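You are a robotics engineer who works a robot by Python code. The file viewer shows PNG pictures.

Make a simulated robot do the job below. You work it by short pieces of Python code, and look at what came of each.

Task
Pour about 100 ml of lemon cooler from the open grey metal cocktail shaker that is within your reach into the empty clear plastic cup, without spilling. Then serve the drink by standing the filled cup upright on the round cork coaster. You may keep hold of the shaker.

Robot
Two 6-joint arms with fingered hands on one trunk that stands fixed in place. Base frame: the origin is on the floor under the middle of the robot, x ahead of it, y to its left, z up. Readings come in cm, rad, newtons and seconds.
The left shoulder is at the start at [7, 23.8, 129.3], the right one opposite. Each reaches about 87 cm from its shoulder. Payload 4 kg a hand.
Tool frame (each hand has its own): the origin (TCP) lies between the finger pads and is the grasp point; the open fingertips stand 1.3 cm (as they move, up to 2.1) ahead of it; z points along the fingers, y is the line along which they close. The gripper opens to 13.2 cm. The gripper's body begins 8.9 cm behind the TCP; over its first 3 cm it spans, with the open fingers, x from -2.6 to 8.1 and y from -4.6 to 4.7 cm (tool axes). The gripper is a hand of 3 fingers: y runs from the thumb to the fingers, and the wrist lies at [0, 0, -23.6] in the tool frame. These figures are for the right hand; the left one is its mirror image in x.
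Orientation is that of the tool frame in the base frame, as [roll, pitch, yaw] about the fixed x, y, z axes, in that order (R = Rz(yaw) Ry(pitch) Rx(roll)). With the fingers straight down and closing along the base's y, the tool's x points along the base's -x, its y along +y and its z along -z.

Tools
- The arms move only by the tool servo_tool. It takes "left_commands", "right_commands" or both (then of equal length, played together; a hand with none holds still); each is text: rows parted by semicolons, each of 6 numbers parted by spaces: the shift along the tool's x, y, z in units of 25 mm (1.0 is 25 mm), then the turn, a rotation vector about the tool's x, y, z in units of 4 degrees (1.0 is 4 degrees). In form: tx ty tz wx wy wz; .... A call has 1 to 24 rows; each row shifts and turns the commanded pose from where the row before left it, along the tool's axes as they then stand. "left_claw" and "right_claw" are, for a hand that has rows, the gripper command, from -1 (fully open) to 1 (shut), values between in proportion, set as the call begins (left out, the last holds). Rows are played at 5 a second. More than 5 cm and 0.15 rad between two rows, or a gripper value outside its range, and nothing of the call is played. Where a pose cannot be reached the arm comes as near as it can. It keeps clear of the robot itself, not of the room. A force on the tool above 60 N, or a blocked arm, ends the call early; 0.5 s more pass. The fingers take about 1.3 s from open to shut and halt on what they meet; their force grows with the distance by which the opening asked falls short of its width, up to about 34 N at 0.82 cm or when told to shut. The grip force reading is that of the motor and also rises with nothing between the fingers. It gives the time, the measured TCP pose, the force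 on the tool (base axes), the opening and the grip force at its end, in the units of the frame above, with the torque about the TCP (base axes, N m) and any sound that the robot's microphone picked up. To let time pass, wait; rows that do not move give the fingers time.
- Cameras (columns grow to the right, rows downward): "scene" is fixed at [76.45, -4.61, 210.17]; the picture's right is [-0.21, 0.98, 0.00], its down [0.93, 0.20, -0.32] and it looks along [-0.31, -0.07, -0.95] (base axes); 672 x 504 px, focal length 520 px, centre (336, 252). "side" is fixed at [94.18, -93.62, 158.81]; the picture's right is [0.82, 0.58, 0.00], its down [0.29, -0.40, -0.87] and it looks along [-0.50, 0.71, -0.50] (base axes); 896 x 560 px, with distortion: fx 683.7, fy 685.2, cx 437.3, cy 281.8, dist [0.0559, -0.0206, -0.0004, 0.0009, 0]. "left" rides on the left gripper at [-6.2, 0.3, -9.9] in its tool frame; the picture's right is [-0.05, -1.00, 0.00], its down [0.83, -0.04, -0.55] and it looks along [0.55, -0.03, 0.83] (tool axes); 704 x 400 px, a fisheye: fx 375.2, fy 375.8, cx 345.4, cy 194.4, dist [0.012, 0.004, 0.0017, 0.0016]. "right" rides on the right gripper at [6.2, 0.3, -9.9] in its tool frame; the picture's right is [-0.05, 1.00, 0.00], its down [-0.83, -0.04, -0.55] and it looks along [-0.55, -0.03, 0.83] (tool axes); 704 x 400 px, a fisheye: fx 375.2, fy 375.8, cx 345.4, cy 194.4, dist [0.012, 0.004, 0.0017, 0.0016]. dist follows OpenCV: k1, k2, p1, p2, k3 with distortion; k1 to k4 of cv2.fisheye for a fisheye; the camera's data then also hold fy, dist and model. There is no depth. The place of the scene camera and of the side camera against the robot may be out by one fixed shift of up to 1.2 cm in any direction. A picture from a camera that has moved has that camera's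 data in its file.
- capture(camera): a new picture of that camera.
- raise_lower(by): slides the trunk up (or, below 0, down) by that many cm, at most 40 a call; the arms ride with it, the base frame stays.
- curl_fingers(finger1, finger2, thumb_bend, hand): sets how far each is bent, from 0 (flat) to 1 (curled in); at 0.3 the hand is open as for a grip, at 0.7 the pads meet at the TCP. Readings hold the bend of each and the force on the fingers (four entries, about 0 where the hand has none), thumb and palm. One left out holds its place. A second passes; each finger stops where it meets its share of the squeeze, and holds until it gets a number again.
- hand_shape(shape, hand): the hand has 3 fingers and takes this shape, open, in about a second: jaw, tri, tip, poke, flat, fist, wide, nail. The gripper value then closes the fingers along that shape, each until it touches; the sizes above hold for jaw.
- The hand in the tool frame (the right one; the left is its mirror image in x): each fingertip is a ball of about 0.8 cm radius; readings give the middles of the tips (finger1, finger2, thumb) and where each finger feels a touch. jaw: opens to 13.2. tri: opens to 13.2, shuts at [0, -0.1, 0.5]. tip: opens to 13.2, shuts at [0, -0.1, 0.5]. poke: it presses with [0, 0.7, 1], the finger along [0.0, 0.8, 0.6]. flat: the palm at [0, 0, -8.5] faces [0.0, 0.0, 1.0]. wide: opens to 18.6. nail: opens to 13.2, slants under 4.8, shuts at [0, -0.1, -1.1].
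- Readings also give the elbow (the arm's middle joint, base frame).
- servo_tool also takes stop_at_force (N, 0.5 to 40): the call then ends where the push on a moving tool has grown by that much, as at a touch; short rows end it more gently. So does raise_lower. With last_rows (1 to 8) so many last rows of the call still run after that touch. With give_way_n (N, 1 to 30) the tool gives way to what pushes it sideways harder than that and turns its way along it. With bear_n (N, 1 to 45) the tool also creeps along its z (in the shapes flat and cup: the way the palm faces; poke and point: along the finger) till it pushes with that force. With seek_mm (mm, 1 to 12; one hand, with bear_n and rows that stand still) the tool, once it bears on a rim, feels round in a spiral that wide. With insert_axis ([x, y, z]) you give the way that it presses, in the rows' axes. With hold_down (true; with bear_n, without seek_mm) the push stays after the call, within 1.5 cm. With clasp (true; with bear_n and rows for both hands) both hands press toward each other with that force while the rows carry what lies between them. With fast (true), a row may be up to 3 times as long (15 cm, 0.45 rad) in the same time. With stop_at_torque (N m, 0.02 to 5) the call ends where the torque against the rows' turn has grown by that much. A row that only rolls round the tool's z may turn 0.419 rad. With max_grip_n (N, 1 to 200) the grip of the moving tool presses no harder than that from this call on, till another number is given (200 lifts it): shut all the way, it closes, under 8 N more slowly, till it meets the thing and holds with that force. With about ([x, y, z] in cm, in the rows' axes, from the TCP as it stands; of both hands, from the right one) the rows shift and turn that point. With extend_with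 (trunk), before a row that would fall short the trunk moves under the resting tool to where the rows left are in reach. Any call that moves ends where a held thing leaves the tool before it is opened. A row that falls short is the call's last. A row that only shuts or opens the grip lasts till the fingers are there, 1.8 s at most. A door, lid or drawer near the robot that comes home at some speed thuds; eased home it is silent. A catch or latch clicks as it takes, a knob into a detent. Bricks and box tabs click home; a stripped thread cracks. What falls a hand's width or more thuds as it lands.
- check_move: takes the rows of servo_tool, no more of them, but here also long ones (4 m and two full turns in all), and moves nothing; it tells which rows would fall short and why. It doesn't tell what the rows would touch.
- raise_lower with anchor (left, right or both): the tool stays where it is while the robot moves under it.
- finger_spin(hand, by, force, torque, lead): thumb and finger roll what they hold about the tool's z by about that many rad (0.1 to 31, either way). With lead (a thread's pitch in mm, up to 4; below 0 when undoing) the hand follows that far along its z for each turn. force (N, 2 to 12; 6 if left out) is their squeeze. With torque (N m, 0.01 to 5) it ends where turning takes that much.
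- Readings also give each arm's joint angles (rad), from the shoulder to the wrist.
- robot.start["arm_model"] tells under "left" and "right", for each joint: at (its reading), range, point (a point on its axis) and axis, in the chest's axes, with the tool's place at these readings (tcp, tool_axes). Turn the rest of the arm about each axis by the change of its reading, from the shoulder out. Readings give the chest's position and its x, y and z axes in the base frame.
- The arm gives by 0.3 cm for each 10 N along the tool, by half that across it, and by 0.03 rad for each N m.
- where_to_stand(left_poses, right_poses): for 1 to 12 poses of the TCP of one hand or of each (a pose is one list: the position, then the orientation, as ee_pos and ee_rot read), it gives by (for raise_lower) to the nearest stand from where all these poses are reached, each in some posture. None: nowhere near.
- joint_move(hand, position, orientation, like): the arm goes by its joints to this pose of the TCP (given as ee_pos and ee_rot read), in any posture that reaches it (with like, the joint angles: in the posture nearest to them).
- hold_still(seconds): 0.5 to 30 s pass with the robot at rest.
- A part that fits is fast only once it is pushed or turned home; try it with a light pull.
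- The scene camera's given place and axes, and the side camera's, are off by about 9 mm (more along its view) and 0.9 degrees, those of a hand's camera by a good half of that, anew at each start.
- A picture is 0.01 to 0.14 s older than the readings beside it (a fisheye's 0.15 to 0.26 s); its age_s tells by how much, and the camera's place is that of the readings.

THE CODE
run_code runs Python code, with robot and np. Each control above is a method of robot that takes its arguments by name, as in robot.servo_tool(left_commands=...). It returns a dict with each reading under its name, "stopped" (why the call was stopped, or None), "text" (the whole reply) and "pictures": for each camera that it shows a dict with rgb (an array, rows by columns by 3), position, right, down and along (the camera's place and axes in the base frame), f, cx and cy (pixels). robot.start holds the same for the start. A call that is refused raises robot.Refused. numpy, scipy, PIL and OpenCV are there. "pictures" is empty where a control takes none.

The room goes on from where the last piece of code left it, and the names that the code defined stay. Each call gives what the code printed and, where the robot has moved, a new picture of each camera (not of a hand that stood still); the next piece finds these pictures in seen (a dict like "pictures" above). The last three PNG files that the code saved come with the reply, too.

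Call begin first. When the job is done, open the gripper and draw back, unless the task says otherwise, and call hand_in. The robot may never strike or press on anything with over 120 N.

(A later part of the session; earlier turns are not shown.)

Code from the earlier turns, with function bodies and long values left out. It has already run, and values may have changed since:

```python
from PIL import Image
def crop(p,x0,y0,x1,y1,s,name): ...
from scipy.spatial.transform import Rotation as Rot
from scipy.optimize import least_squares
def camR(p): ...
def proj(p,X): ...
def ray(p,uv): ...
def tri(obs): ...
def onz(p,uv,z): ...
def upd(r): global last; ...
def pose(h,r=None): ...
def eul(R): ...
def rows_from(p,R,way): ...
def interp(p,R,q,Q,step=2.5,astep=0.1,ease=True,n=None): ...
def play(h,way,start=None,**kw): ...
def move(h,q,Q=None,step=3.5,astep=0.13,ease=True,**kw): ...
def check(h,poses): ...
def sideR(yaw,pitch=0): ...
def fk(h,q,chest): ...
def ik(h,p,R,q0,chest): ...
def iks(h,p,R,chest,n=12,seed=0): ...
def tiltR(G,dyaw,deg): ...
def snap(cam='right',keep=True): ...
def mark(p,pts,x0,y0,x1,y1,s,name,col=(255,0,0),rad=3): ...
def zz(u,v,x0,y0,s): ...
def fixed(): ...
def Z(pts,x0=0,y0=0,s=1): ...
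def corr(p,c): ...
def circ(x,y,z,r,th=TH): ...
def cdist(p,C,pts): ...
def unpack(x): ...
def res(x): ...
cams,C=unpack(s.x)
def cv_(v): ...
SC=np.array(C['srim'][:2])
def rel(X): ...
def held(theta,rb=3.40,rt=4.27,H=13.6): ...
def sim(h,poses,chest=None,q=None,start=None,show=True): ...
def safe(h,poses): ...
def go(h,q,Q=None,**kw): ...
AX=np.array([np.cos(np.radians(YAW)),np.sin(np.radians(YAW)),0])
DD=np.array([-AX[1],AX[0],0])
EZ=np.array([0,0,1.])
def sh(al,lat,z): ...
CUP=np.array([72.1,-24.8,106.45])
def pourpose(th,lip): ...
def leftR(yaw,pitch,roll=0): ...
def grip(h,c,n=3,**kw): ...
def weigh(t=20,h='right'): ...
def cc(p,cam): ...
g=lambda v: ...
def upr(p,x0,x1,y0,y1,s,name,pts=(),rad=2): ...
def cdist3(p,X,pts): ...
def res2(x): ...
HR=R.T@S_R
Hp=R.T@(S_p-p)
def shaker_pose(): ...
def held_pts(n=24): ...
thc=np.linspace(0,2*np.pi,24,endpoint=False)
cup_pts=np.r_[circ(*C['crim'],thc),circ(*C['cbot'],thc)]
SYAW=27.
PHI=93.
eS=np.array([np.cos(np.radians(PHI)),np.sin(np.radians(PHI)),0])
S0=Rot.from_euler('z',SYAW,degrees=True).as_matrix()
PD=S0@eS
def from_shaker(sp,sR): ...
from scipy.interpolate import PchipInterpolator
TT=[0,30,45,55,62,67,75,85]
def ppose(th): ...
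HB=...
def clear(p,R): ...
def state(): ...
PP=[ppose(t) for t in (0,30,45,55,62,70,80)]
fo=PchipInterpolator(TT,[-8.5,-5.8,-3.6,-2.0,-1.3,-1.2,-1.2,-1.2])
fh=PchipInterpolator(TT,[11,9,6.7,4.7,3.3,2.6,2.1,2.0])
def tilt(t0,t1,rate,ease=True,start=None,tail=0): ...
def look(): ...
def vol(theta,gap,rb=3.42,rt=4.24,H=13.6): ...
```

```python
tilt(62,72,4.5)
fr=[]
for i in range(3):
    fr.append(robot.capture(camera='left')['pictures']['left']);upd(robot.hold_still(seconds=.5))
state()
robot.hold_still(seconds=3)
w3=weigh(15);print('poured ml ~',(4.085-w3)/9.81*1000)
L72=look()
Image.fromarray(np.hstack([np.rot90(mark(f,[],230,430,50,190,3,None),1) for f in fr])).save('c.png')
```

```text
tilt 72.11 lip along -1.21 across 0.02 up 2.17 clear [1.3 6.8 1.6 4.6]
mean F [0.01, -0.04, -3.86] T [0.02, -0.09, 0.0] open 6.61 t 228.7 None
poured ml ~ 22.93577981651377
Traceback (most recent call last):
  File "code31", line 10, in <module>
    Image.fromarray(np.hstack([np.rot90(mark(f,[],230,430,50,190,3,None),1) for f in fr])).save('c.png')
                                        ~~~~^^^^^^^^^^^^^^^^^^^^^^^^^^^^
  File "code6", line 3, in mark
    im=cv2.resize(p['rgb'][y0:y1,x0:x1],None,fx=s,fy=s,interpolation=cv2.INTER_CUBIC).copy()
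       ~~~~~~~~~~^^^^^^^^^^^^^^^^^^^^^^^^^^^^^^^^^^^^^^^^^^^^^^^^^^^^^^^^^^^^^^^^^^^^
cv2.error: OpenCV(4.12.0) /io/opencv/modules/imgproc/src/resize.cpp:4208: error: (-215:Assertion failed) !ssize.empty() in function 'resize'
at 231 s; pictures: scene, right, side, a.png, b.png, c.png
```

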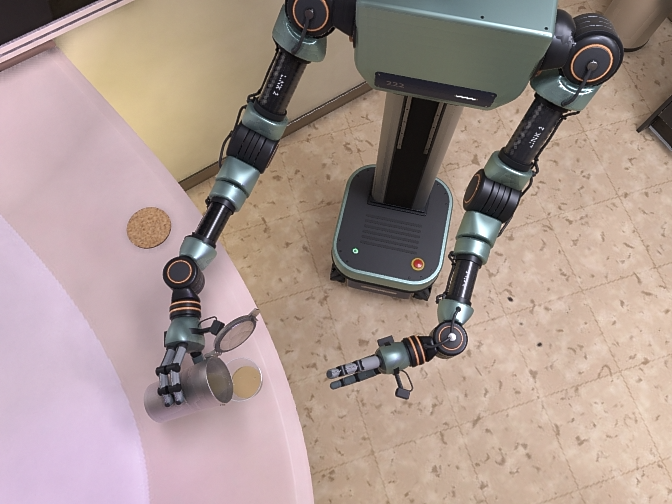

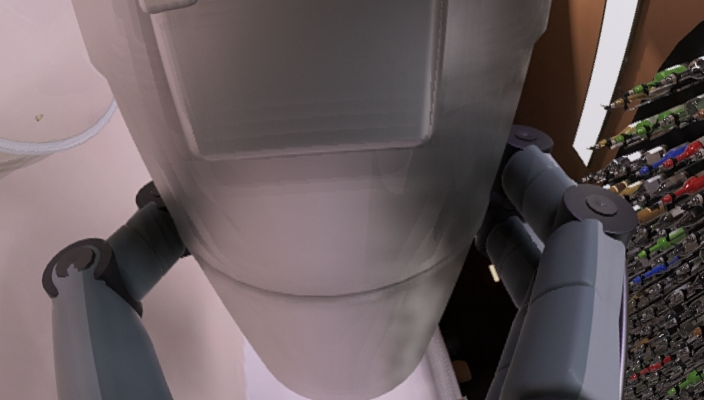

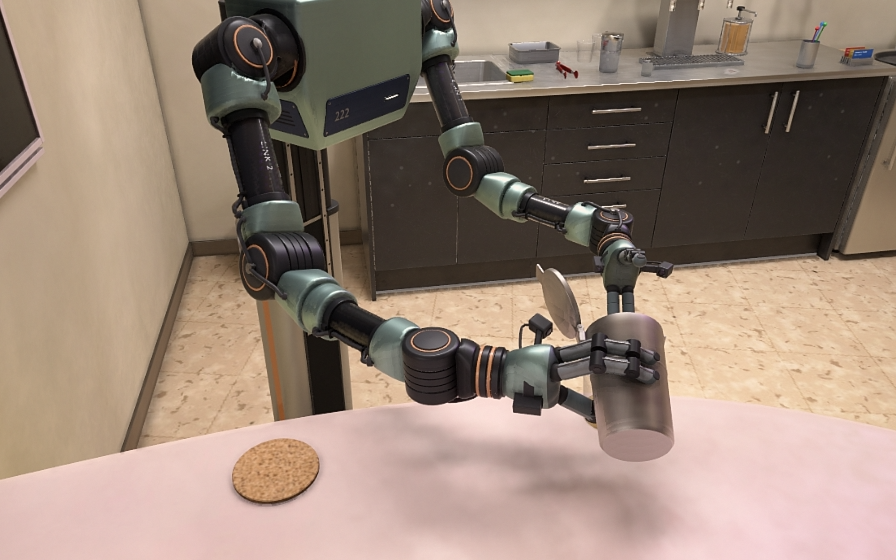

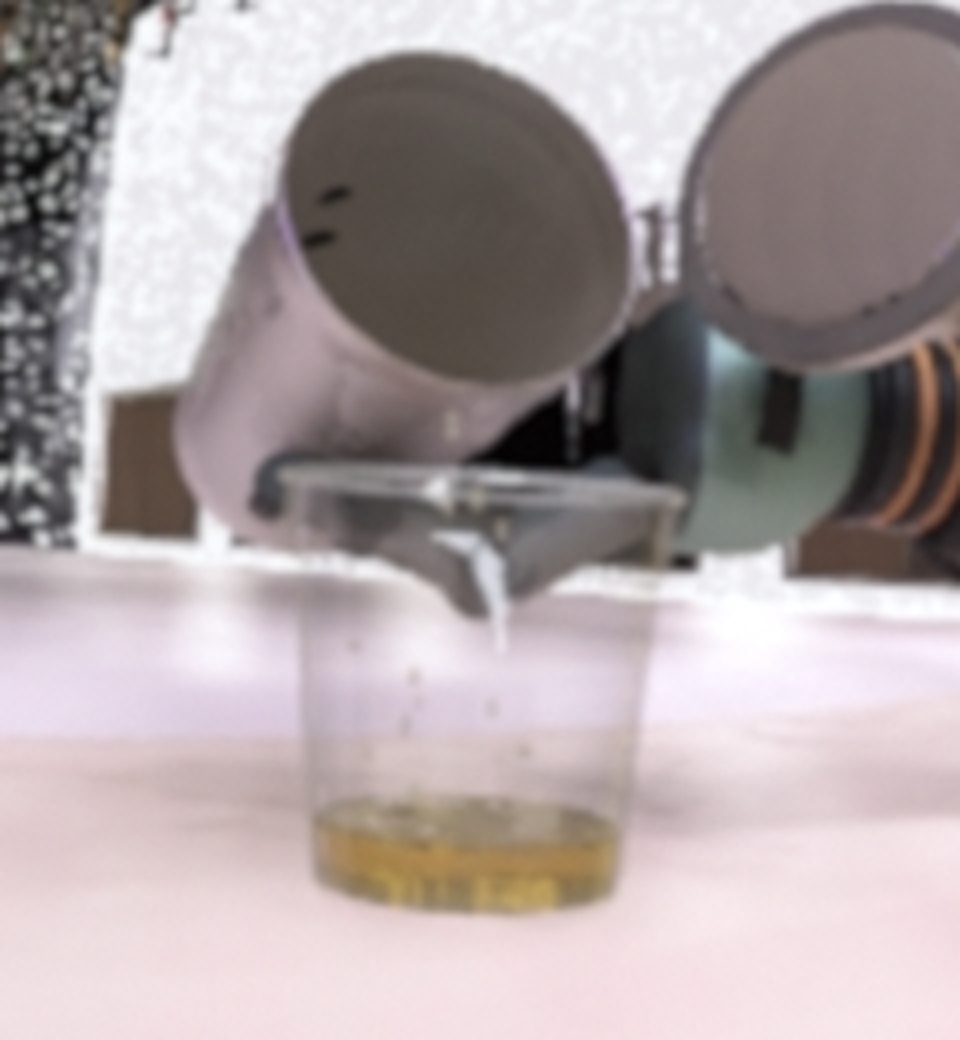

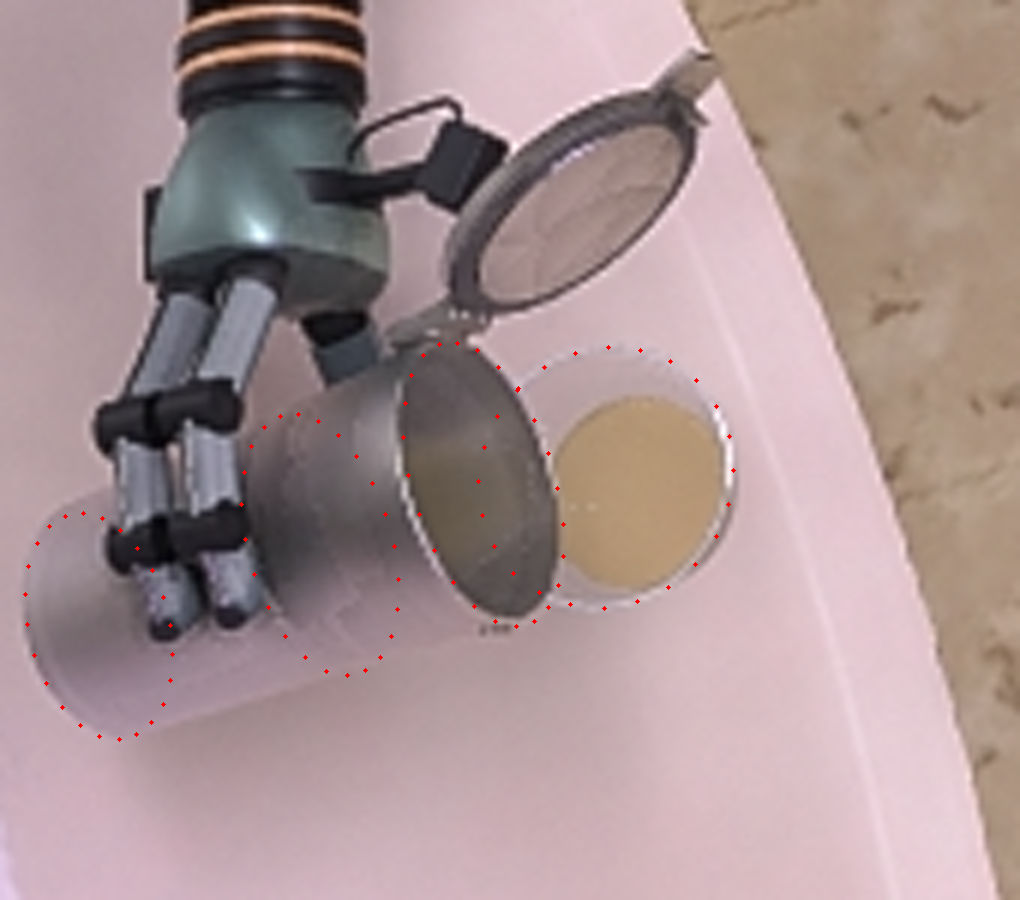

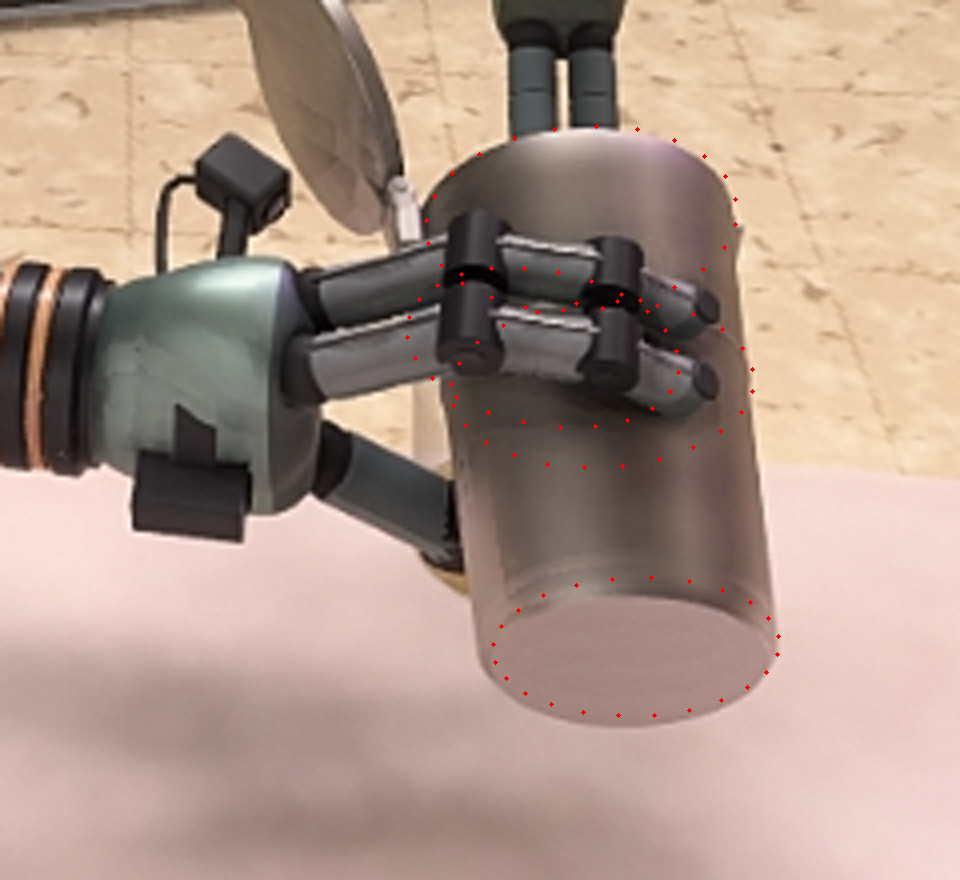

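```python
Image.fromarray(np.hstack([np.rot90(mark(f,[],230,50,430,190,3,None),1) for f in fr])).save('c.png')
def ZL(pts,x0=220,x1=480,y0=0,s=4): return np.array([(x1-(v+.5)/s-.5,y0+(u+.5)/s-.5) for u,v in pts])
vl=L72[0]
def cupr(z): return 3.08+(z-98.42)*0.098
def res3(x):
    p=corr(vl,x[:6]);r=cdist(p,C['crim'],ZL([(280,472),(683,499),(400,467),(560,474),(560,503),(400,490)]))
    r+=cdist(p,C['cbot'],ZL([(470,911),(400,905),(560,909),(316,875),(616,885)]))
    r+=cdist(p,(*CUP[:2],x[6],cupr(x[6])),ZL([(470,797),(470,850),(314,817),(621,830)]))
    return np.r_[np.array(r)/.5,x[:3]/.4,x[3:6]/.008]
s3=least_squares(res3,[0,0,0,0,0,0,99.6],x_scale=[1,1,1,.02,.02,.02,1]);print(s3.x,s3.fun.round(1))
camL=s3.x[:6]
def cupvol(z): h=z-98.42;a_,b_=3.08,cupr(z);return np.pi*h*(a_*a_+a_*b_+b_*b_)/3
print('vol',cupvol(s3.x[6]),[(z,round(cupvol(z))) for z in (100,101,101.3,101.5,101.7)])
def levelpic(v,zs,name):
    pts=np.concatenate([circ(*CUP[:2],z,cupr(z),thc) for z in zs]+[circ(*C['crim'],thc)])
    upr(corr(v,camL),240,380,55,185,7,name,pts,2)
levelpic(vl,[98.42,s3.x[6],101.45],'a.png')
```

```text
[-0.124  0.214 -0.907  0.001 -0.012 -0.002 99.643] [ 1.1  0.8  0.1  1.4  1.7  0.1  0.3  0.4 -0.4  0.9  0.2  0.3 -1.4  1.3  1.3 -0.3  0.5 -2.3  0.2 -1.4 -0.2]
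vol 37.89487888396467 [(100, 49), (101, 83), (101.3, 94), (101.5, 101), (101.7, 108)]
at 231 s; pictures: c.png, a.png
```

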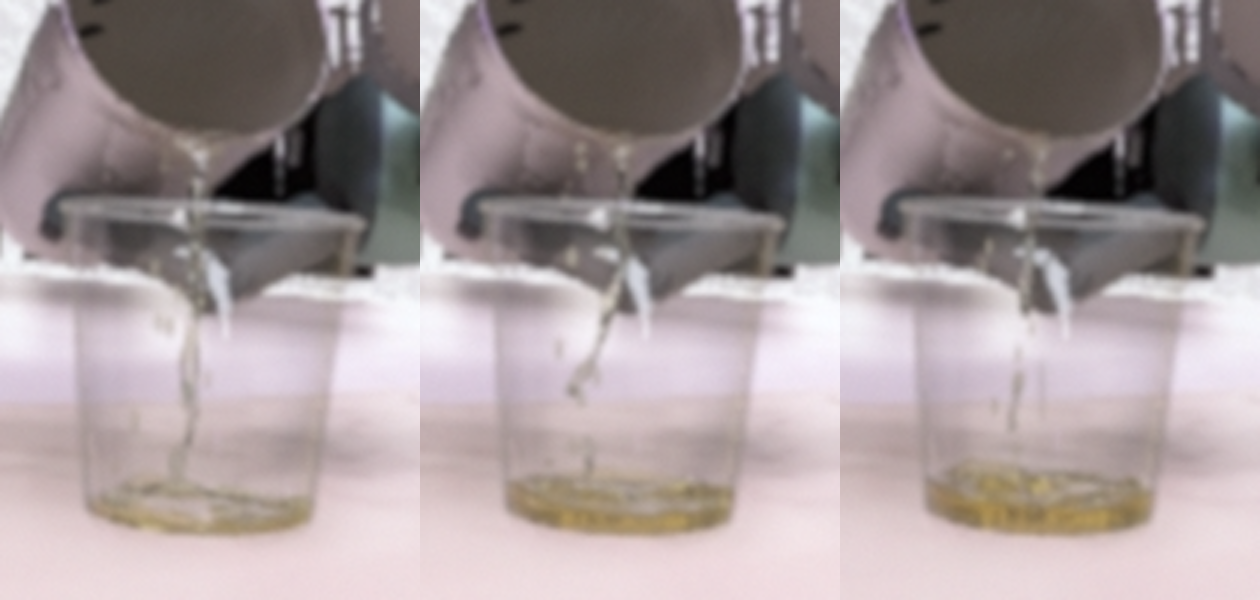

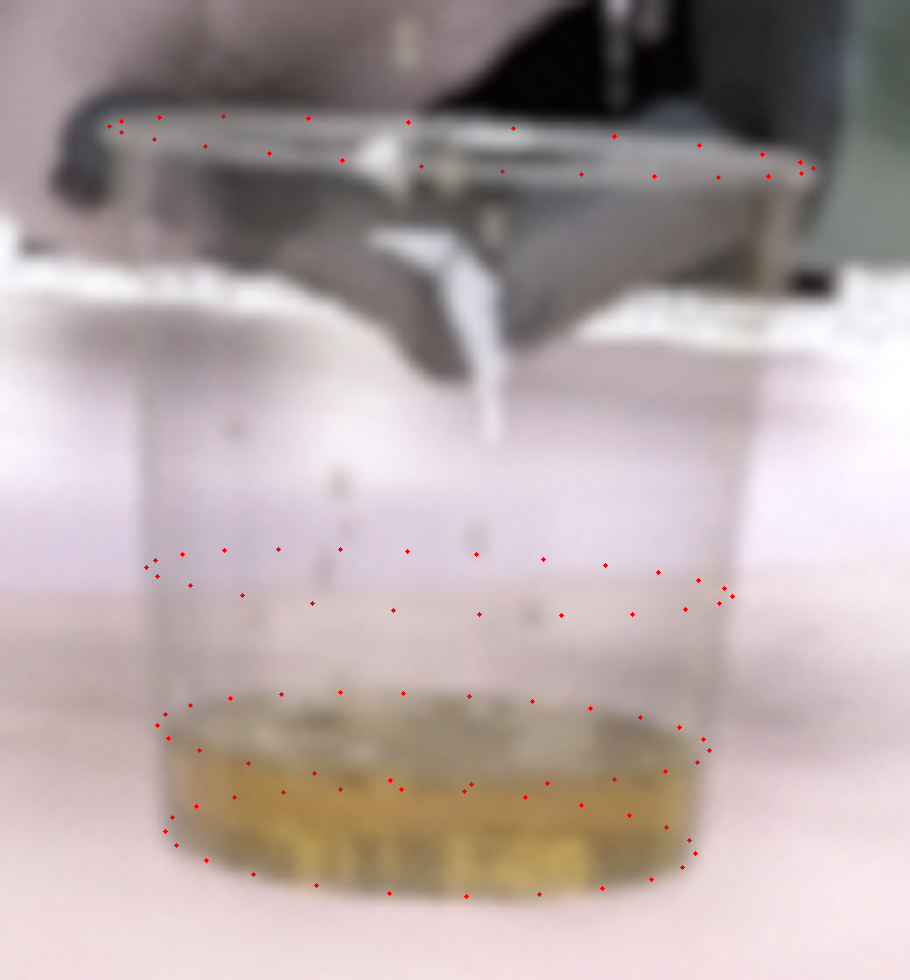

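```python
fo=PchipInterpolator(TT,[-8.5,-5.8,-3.6,-2.0,-1.3,-1.2,-1.0,-0.9]);fh=PchipInterpolator(TT,[11,9,6.7,4.7,3.3,2.6,1.95,1.5])
print([clear(*ppose(t)) for t in (76,79,82)])
tilt(72.1,76,2.5)
fr=[]
for i in range(3):
    fr.append(robot.capture(camera='left')['pictures']['left']);upd(robot.hold_still(seconds=.5))
state()
robot.hold_still(seconds=5)
va=snap('left',False)
w4=weigh(30);print('poured g ~',(4.085-w4)/9.81*1000)
L76=look()
Image.fromarray(np.hstack([np.rot90(mark(f,[],230,50,430,190,3,None),1) for f in fr+[va]])).save('c.png')
levelpic(L76[0],[98.42,100.5,101.45],'a.png')
```

```text
[array([1.2, 7.5, 1.7, 4.8]), array([1.2, 8. , 1.8, 4.9]), array([1.2, 8.6, 1.9, 4.9])]
tilt 75.96 lip along -1.07 across 0.03 up 1.92 clear [1.2 7.5 1.8 4.8]
mean F [-0.02, -0.02, -3.32] T [0.02, -0.04, -0.01] open 6.6 t 273.4 None
poured g ~ 77.9816513761468
at 275 s; pictures: scene, right, side, b.png, c.png, a.png
```

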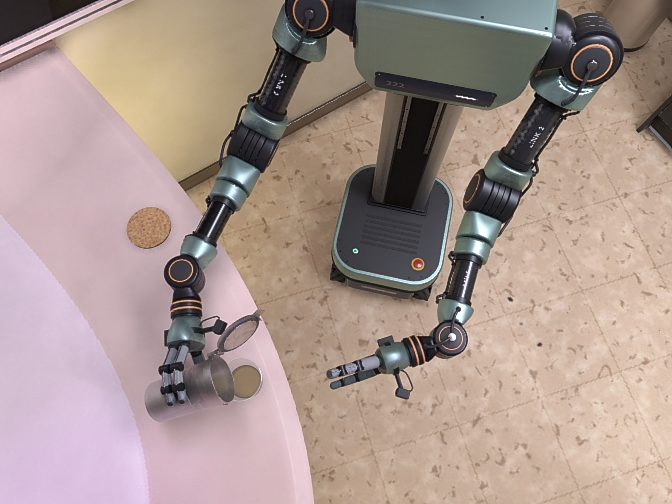

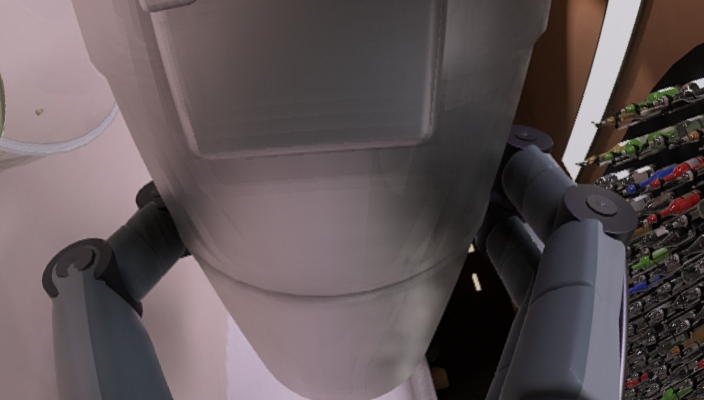

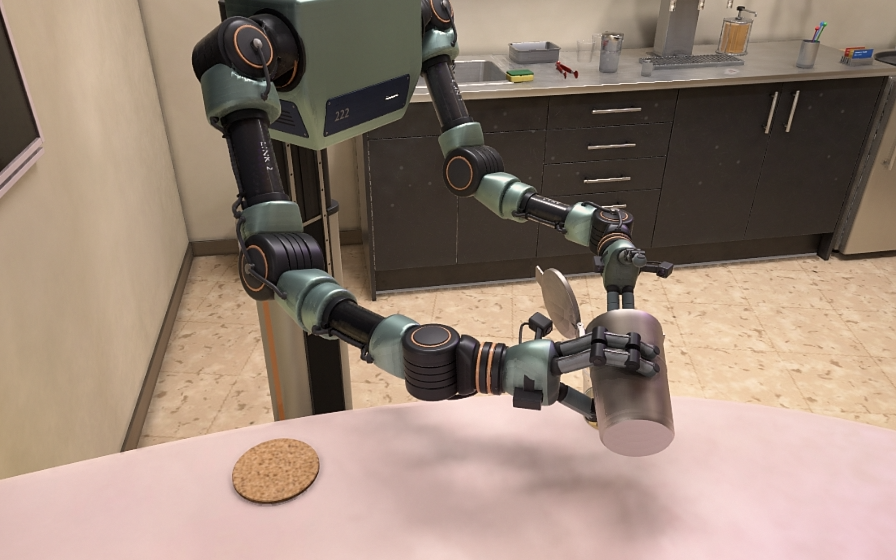

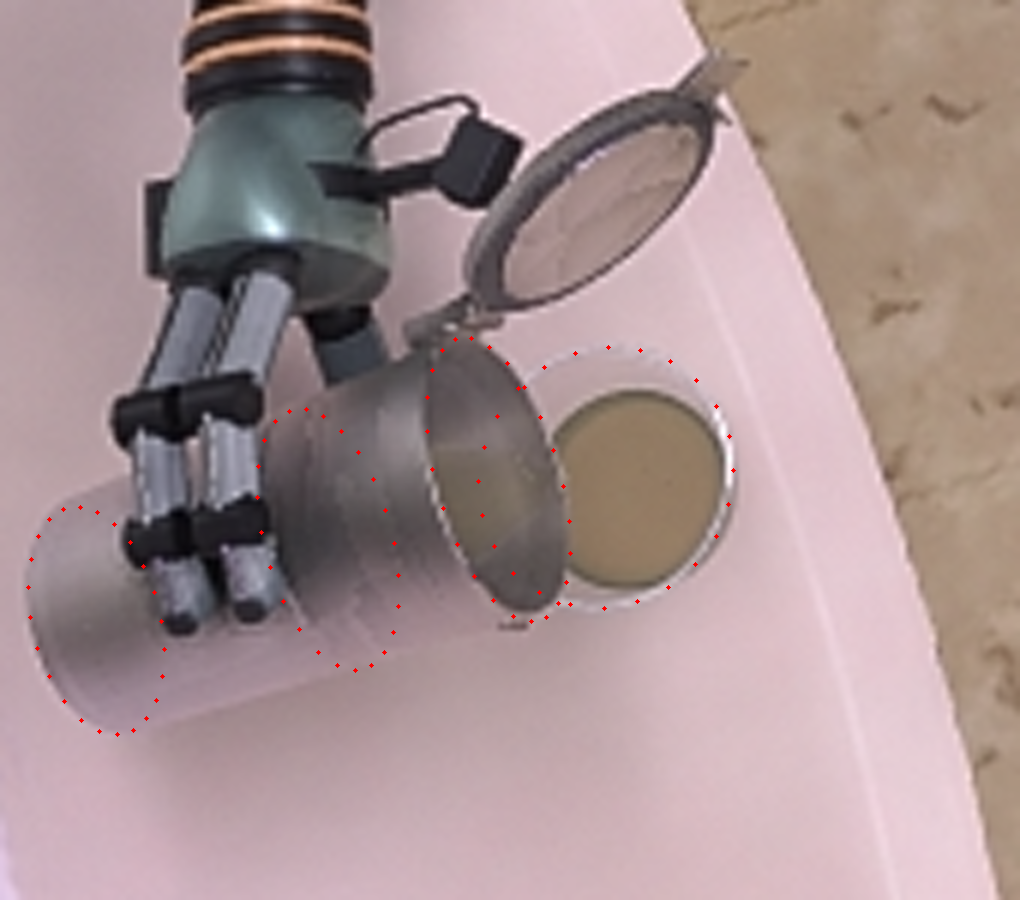

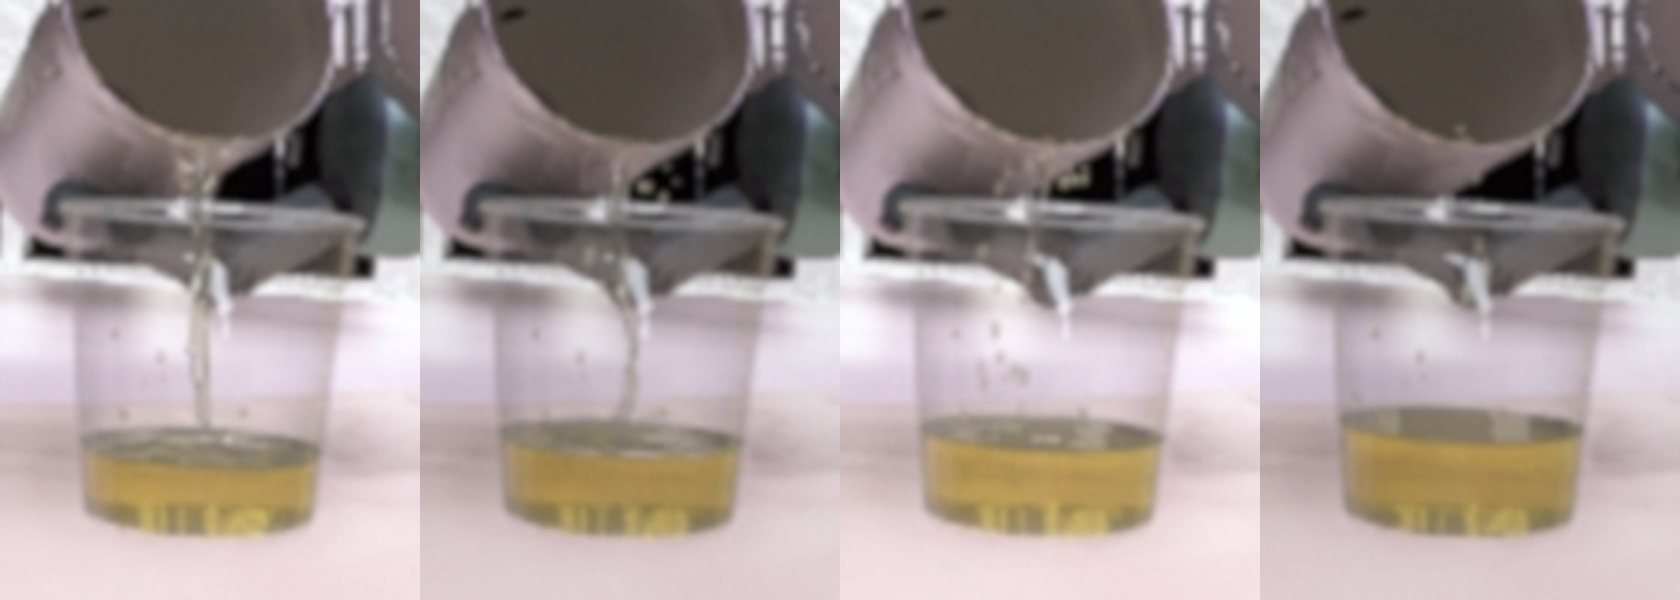

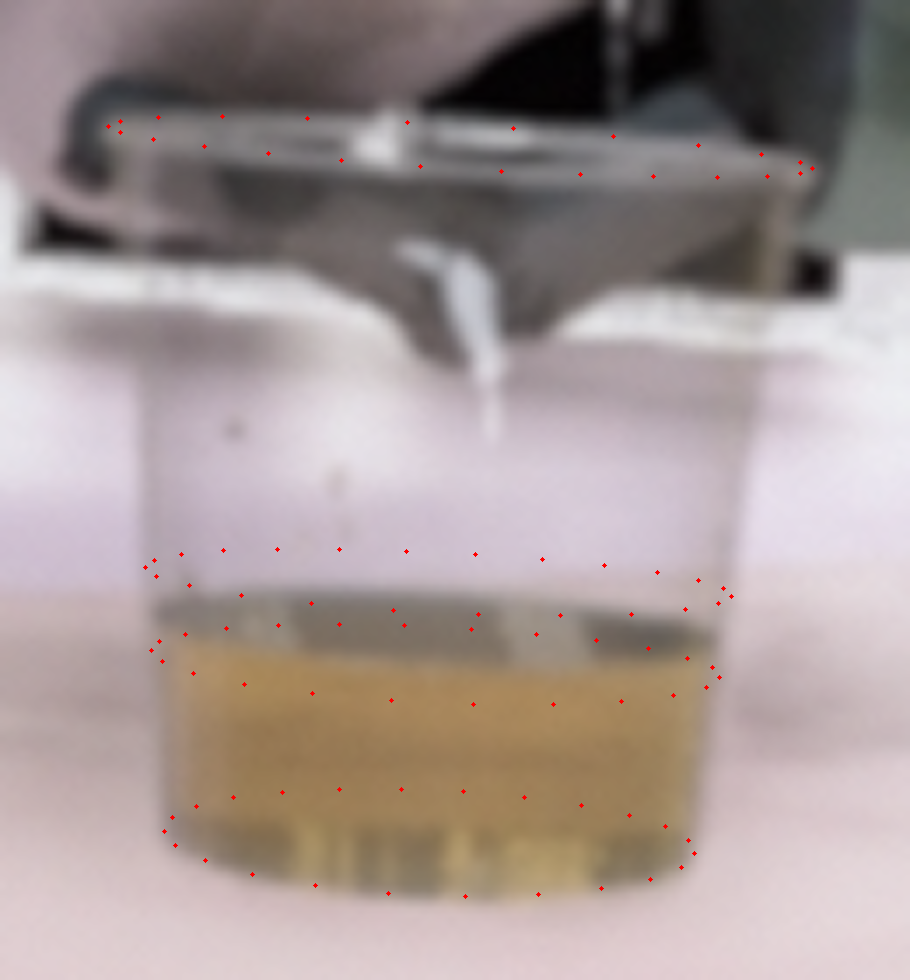

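```python
t0=state()
tilt(t0,t0+2.0,2.0,start=ppose(t0))
state()
robot.hold_still(seconds=10)
w5=weigh(30);print('poured g ~',(4.085-w5)/9.81*1000)
L78=look()
levelpic(L78[0],[98.42,101.45],'a.png')
```

```text
tilt 75.96 lip along -1.07 across 0.03 up 1.92 clear [1.2 7.5 1.8 4.8]
tilt 77.81 lip along -1.05 across -0.09 up 1.80 clear [1.2 7.8 1.8 4.9]
mean F [0.02, -0.03, -3.05] T [0.0, -0.05, -0.02] open 6.6 t 316.2 None
poured g ~ 105.5045871559633
at 318 s; pictures: scene, side, b.png, c.png, a.png
```

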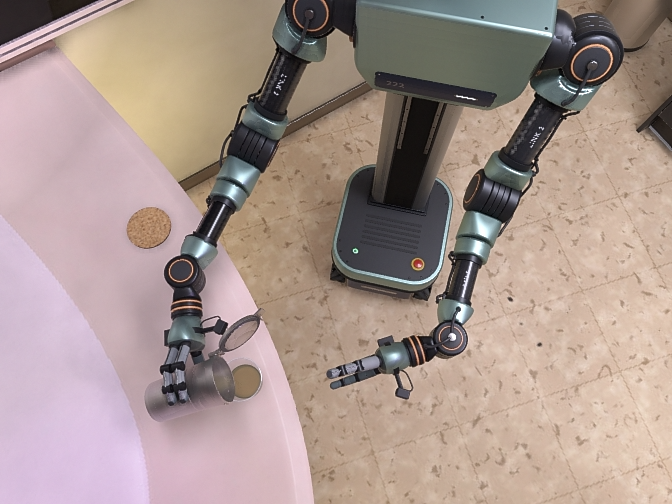

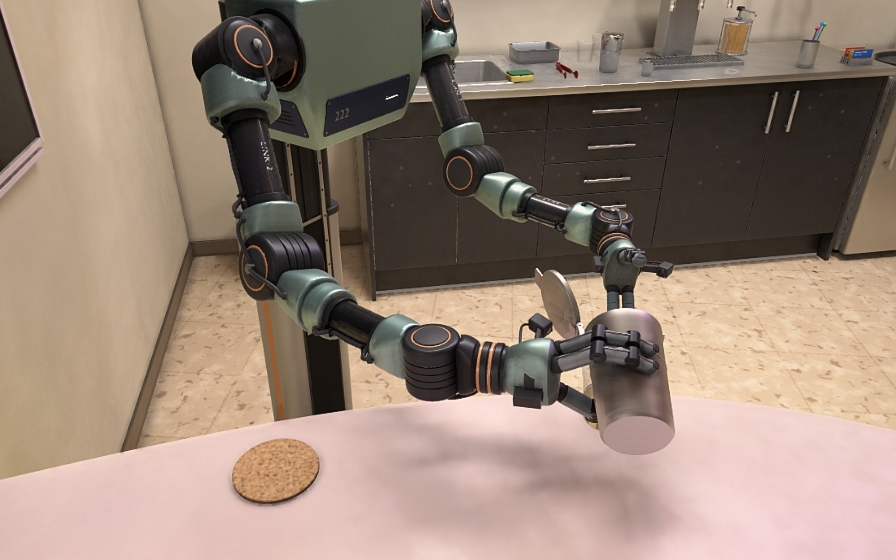

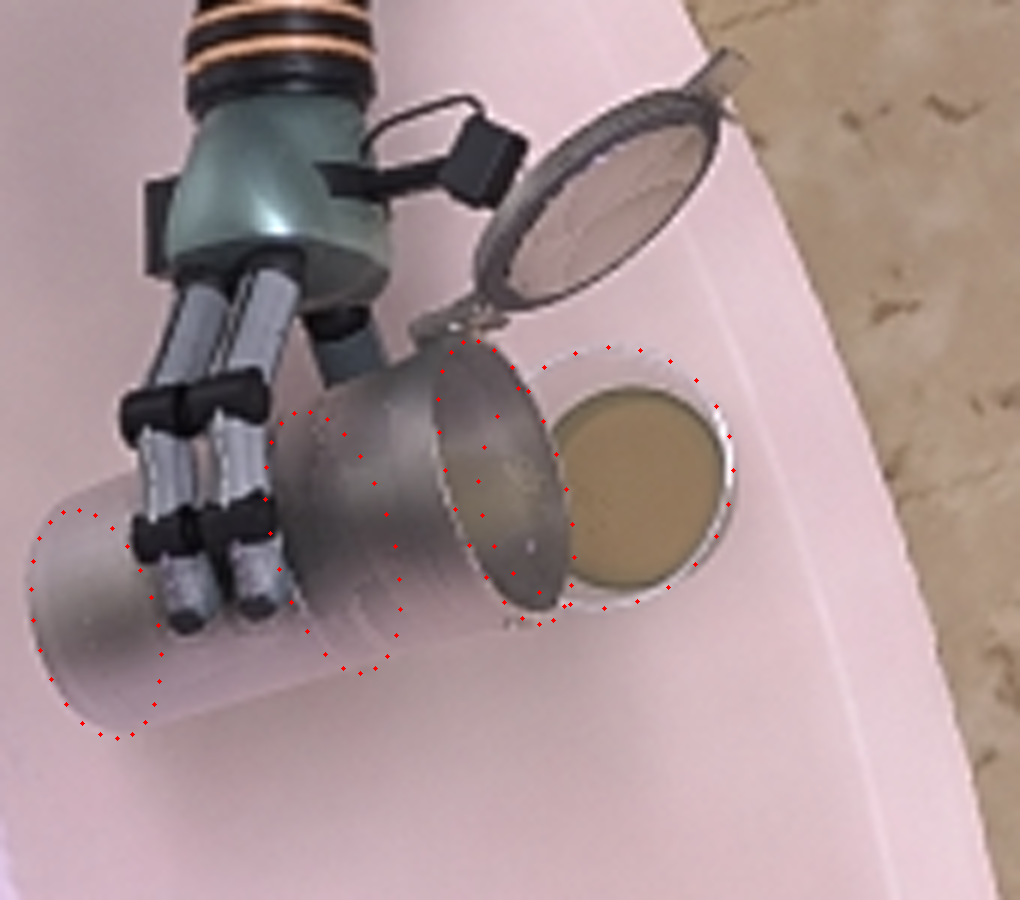

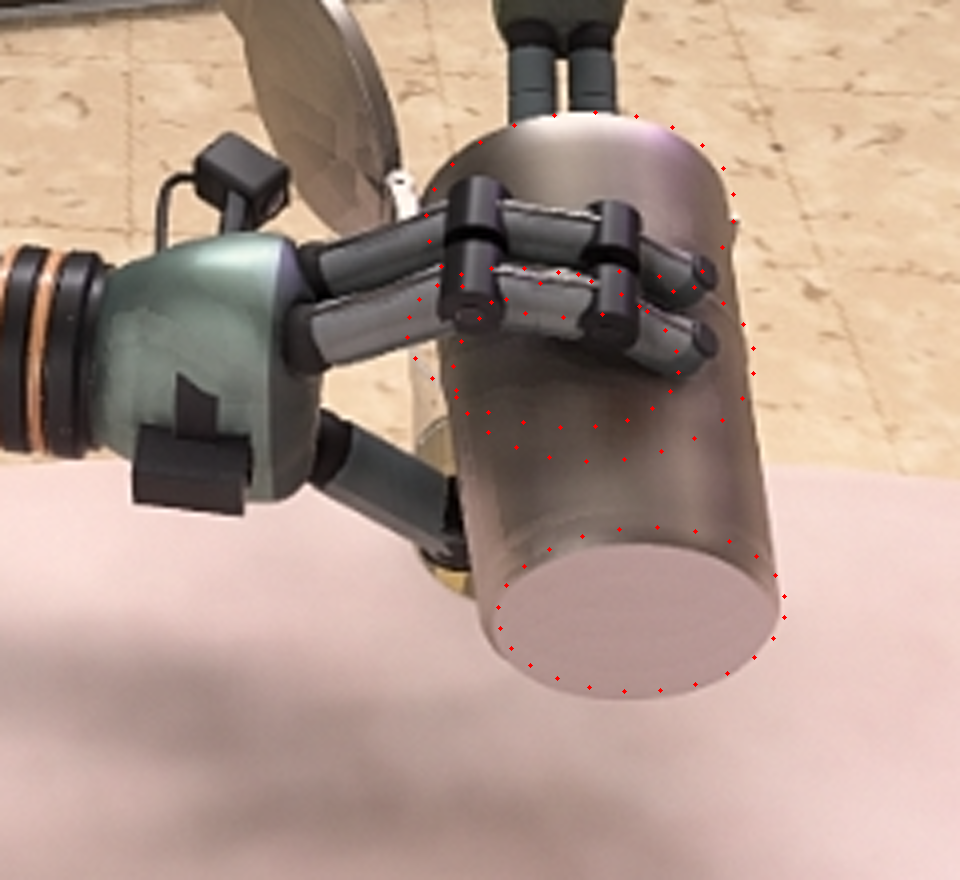

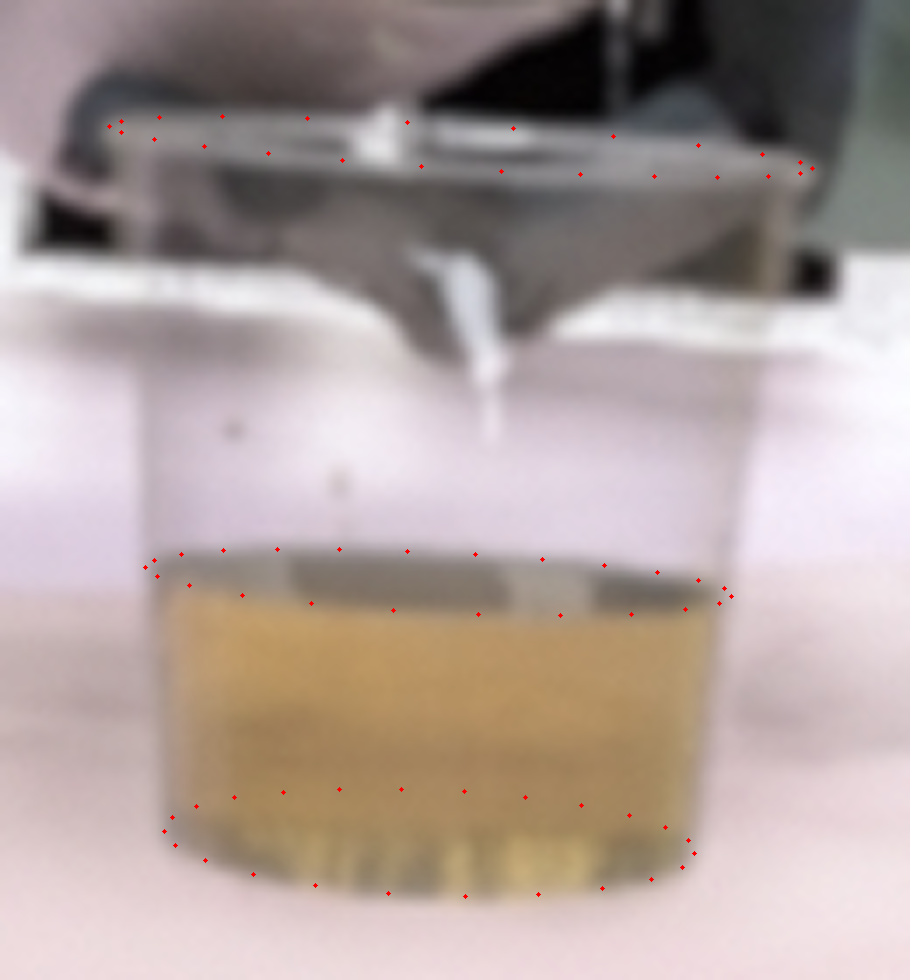

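```python
tilt(78,60,7,start=ppose(77.96));state()
robot.hold_still(seconds=1)
tilt(60,0,14);state()
Sback=np.c_[AX,DD,EZ]
go('right',*from_shaker(np.r_[SC,112.15+2.5],Sback),step=1.8,astep=.05)
robot.hold_still(seconds=1)
w6=[weigh(30),weigh(30)];print('poured g ~',(4.085-np.mean(w6))/9.81*1000)
a,b=fixed();vr=snap('right',False);vl=snap('left',False)
mark(cc(b,'side'),held_pts(),340,280,580,560,4,'a.png',rad=2);mark(cc(a,'scene'),np.r_[held_pts(),cup_pts[:24]],60,240,300,440,5,'b.png',rad=2)
upr(corr(vl,camL),230,490,60,300,4,'c.png',np.r_[held_pts(),cup_pts])
```

```text
tilt 60.40 lip along -1.38 across 0.06 up 3.74 clear [2.  5.7 1.  5.3]
tilt 0.32 lip along -16.62 across 2.14 up 10.89 clear [5.  5.2 3.8 7.8]
right at [ 69.77 -48.95 107.52] err [-0.07 -0.11  0.06] ang 0.12 F [0.8, -0.4, -2.9] J [0.37, 0.73, 0.0, 1.061, 2.059, -0.705, 0.14] chest 135.24
mean F [-0.03, -0.06, -3.09] T [0.05, -0.05, 0.02] open 6.57 t 360.7 None
mean F [0.03, 0.05, -3.05] T [0.05, -0.05, 0.02] open 6.57 t 390.7 None
poured g ~ 103.46585117227319
at 392 s; pictures: scene, right, side, a.png, b.png, c.png
```

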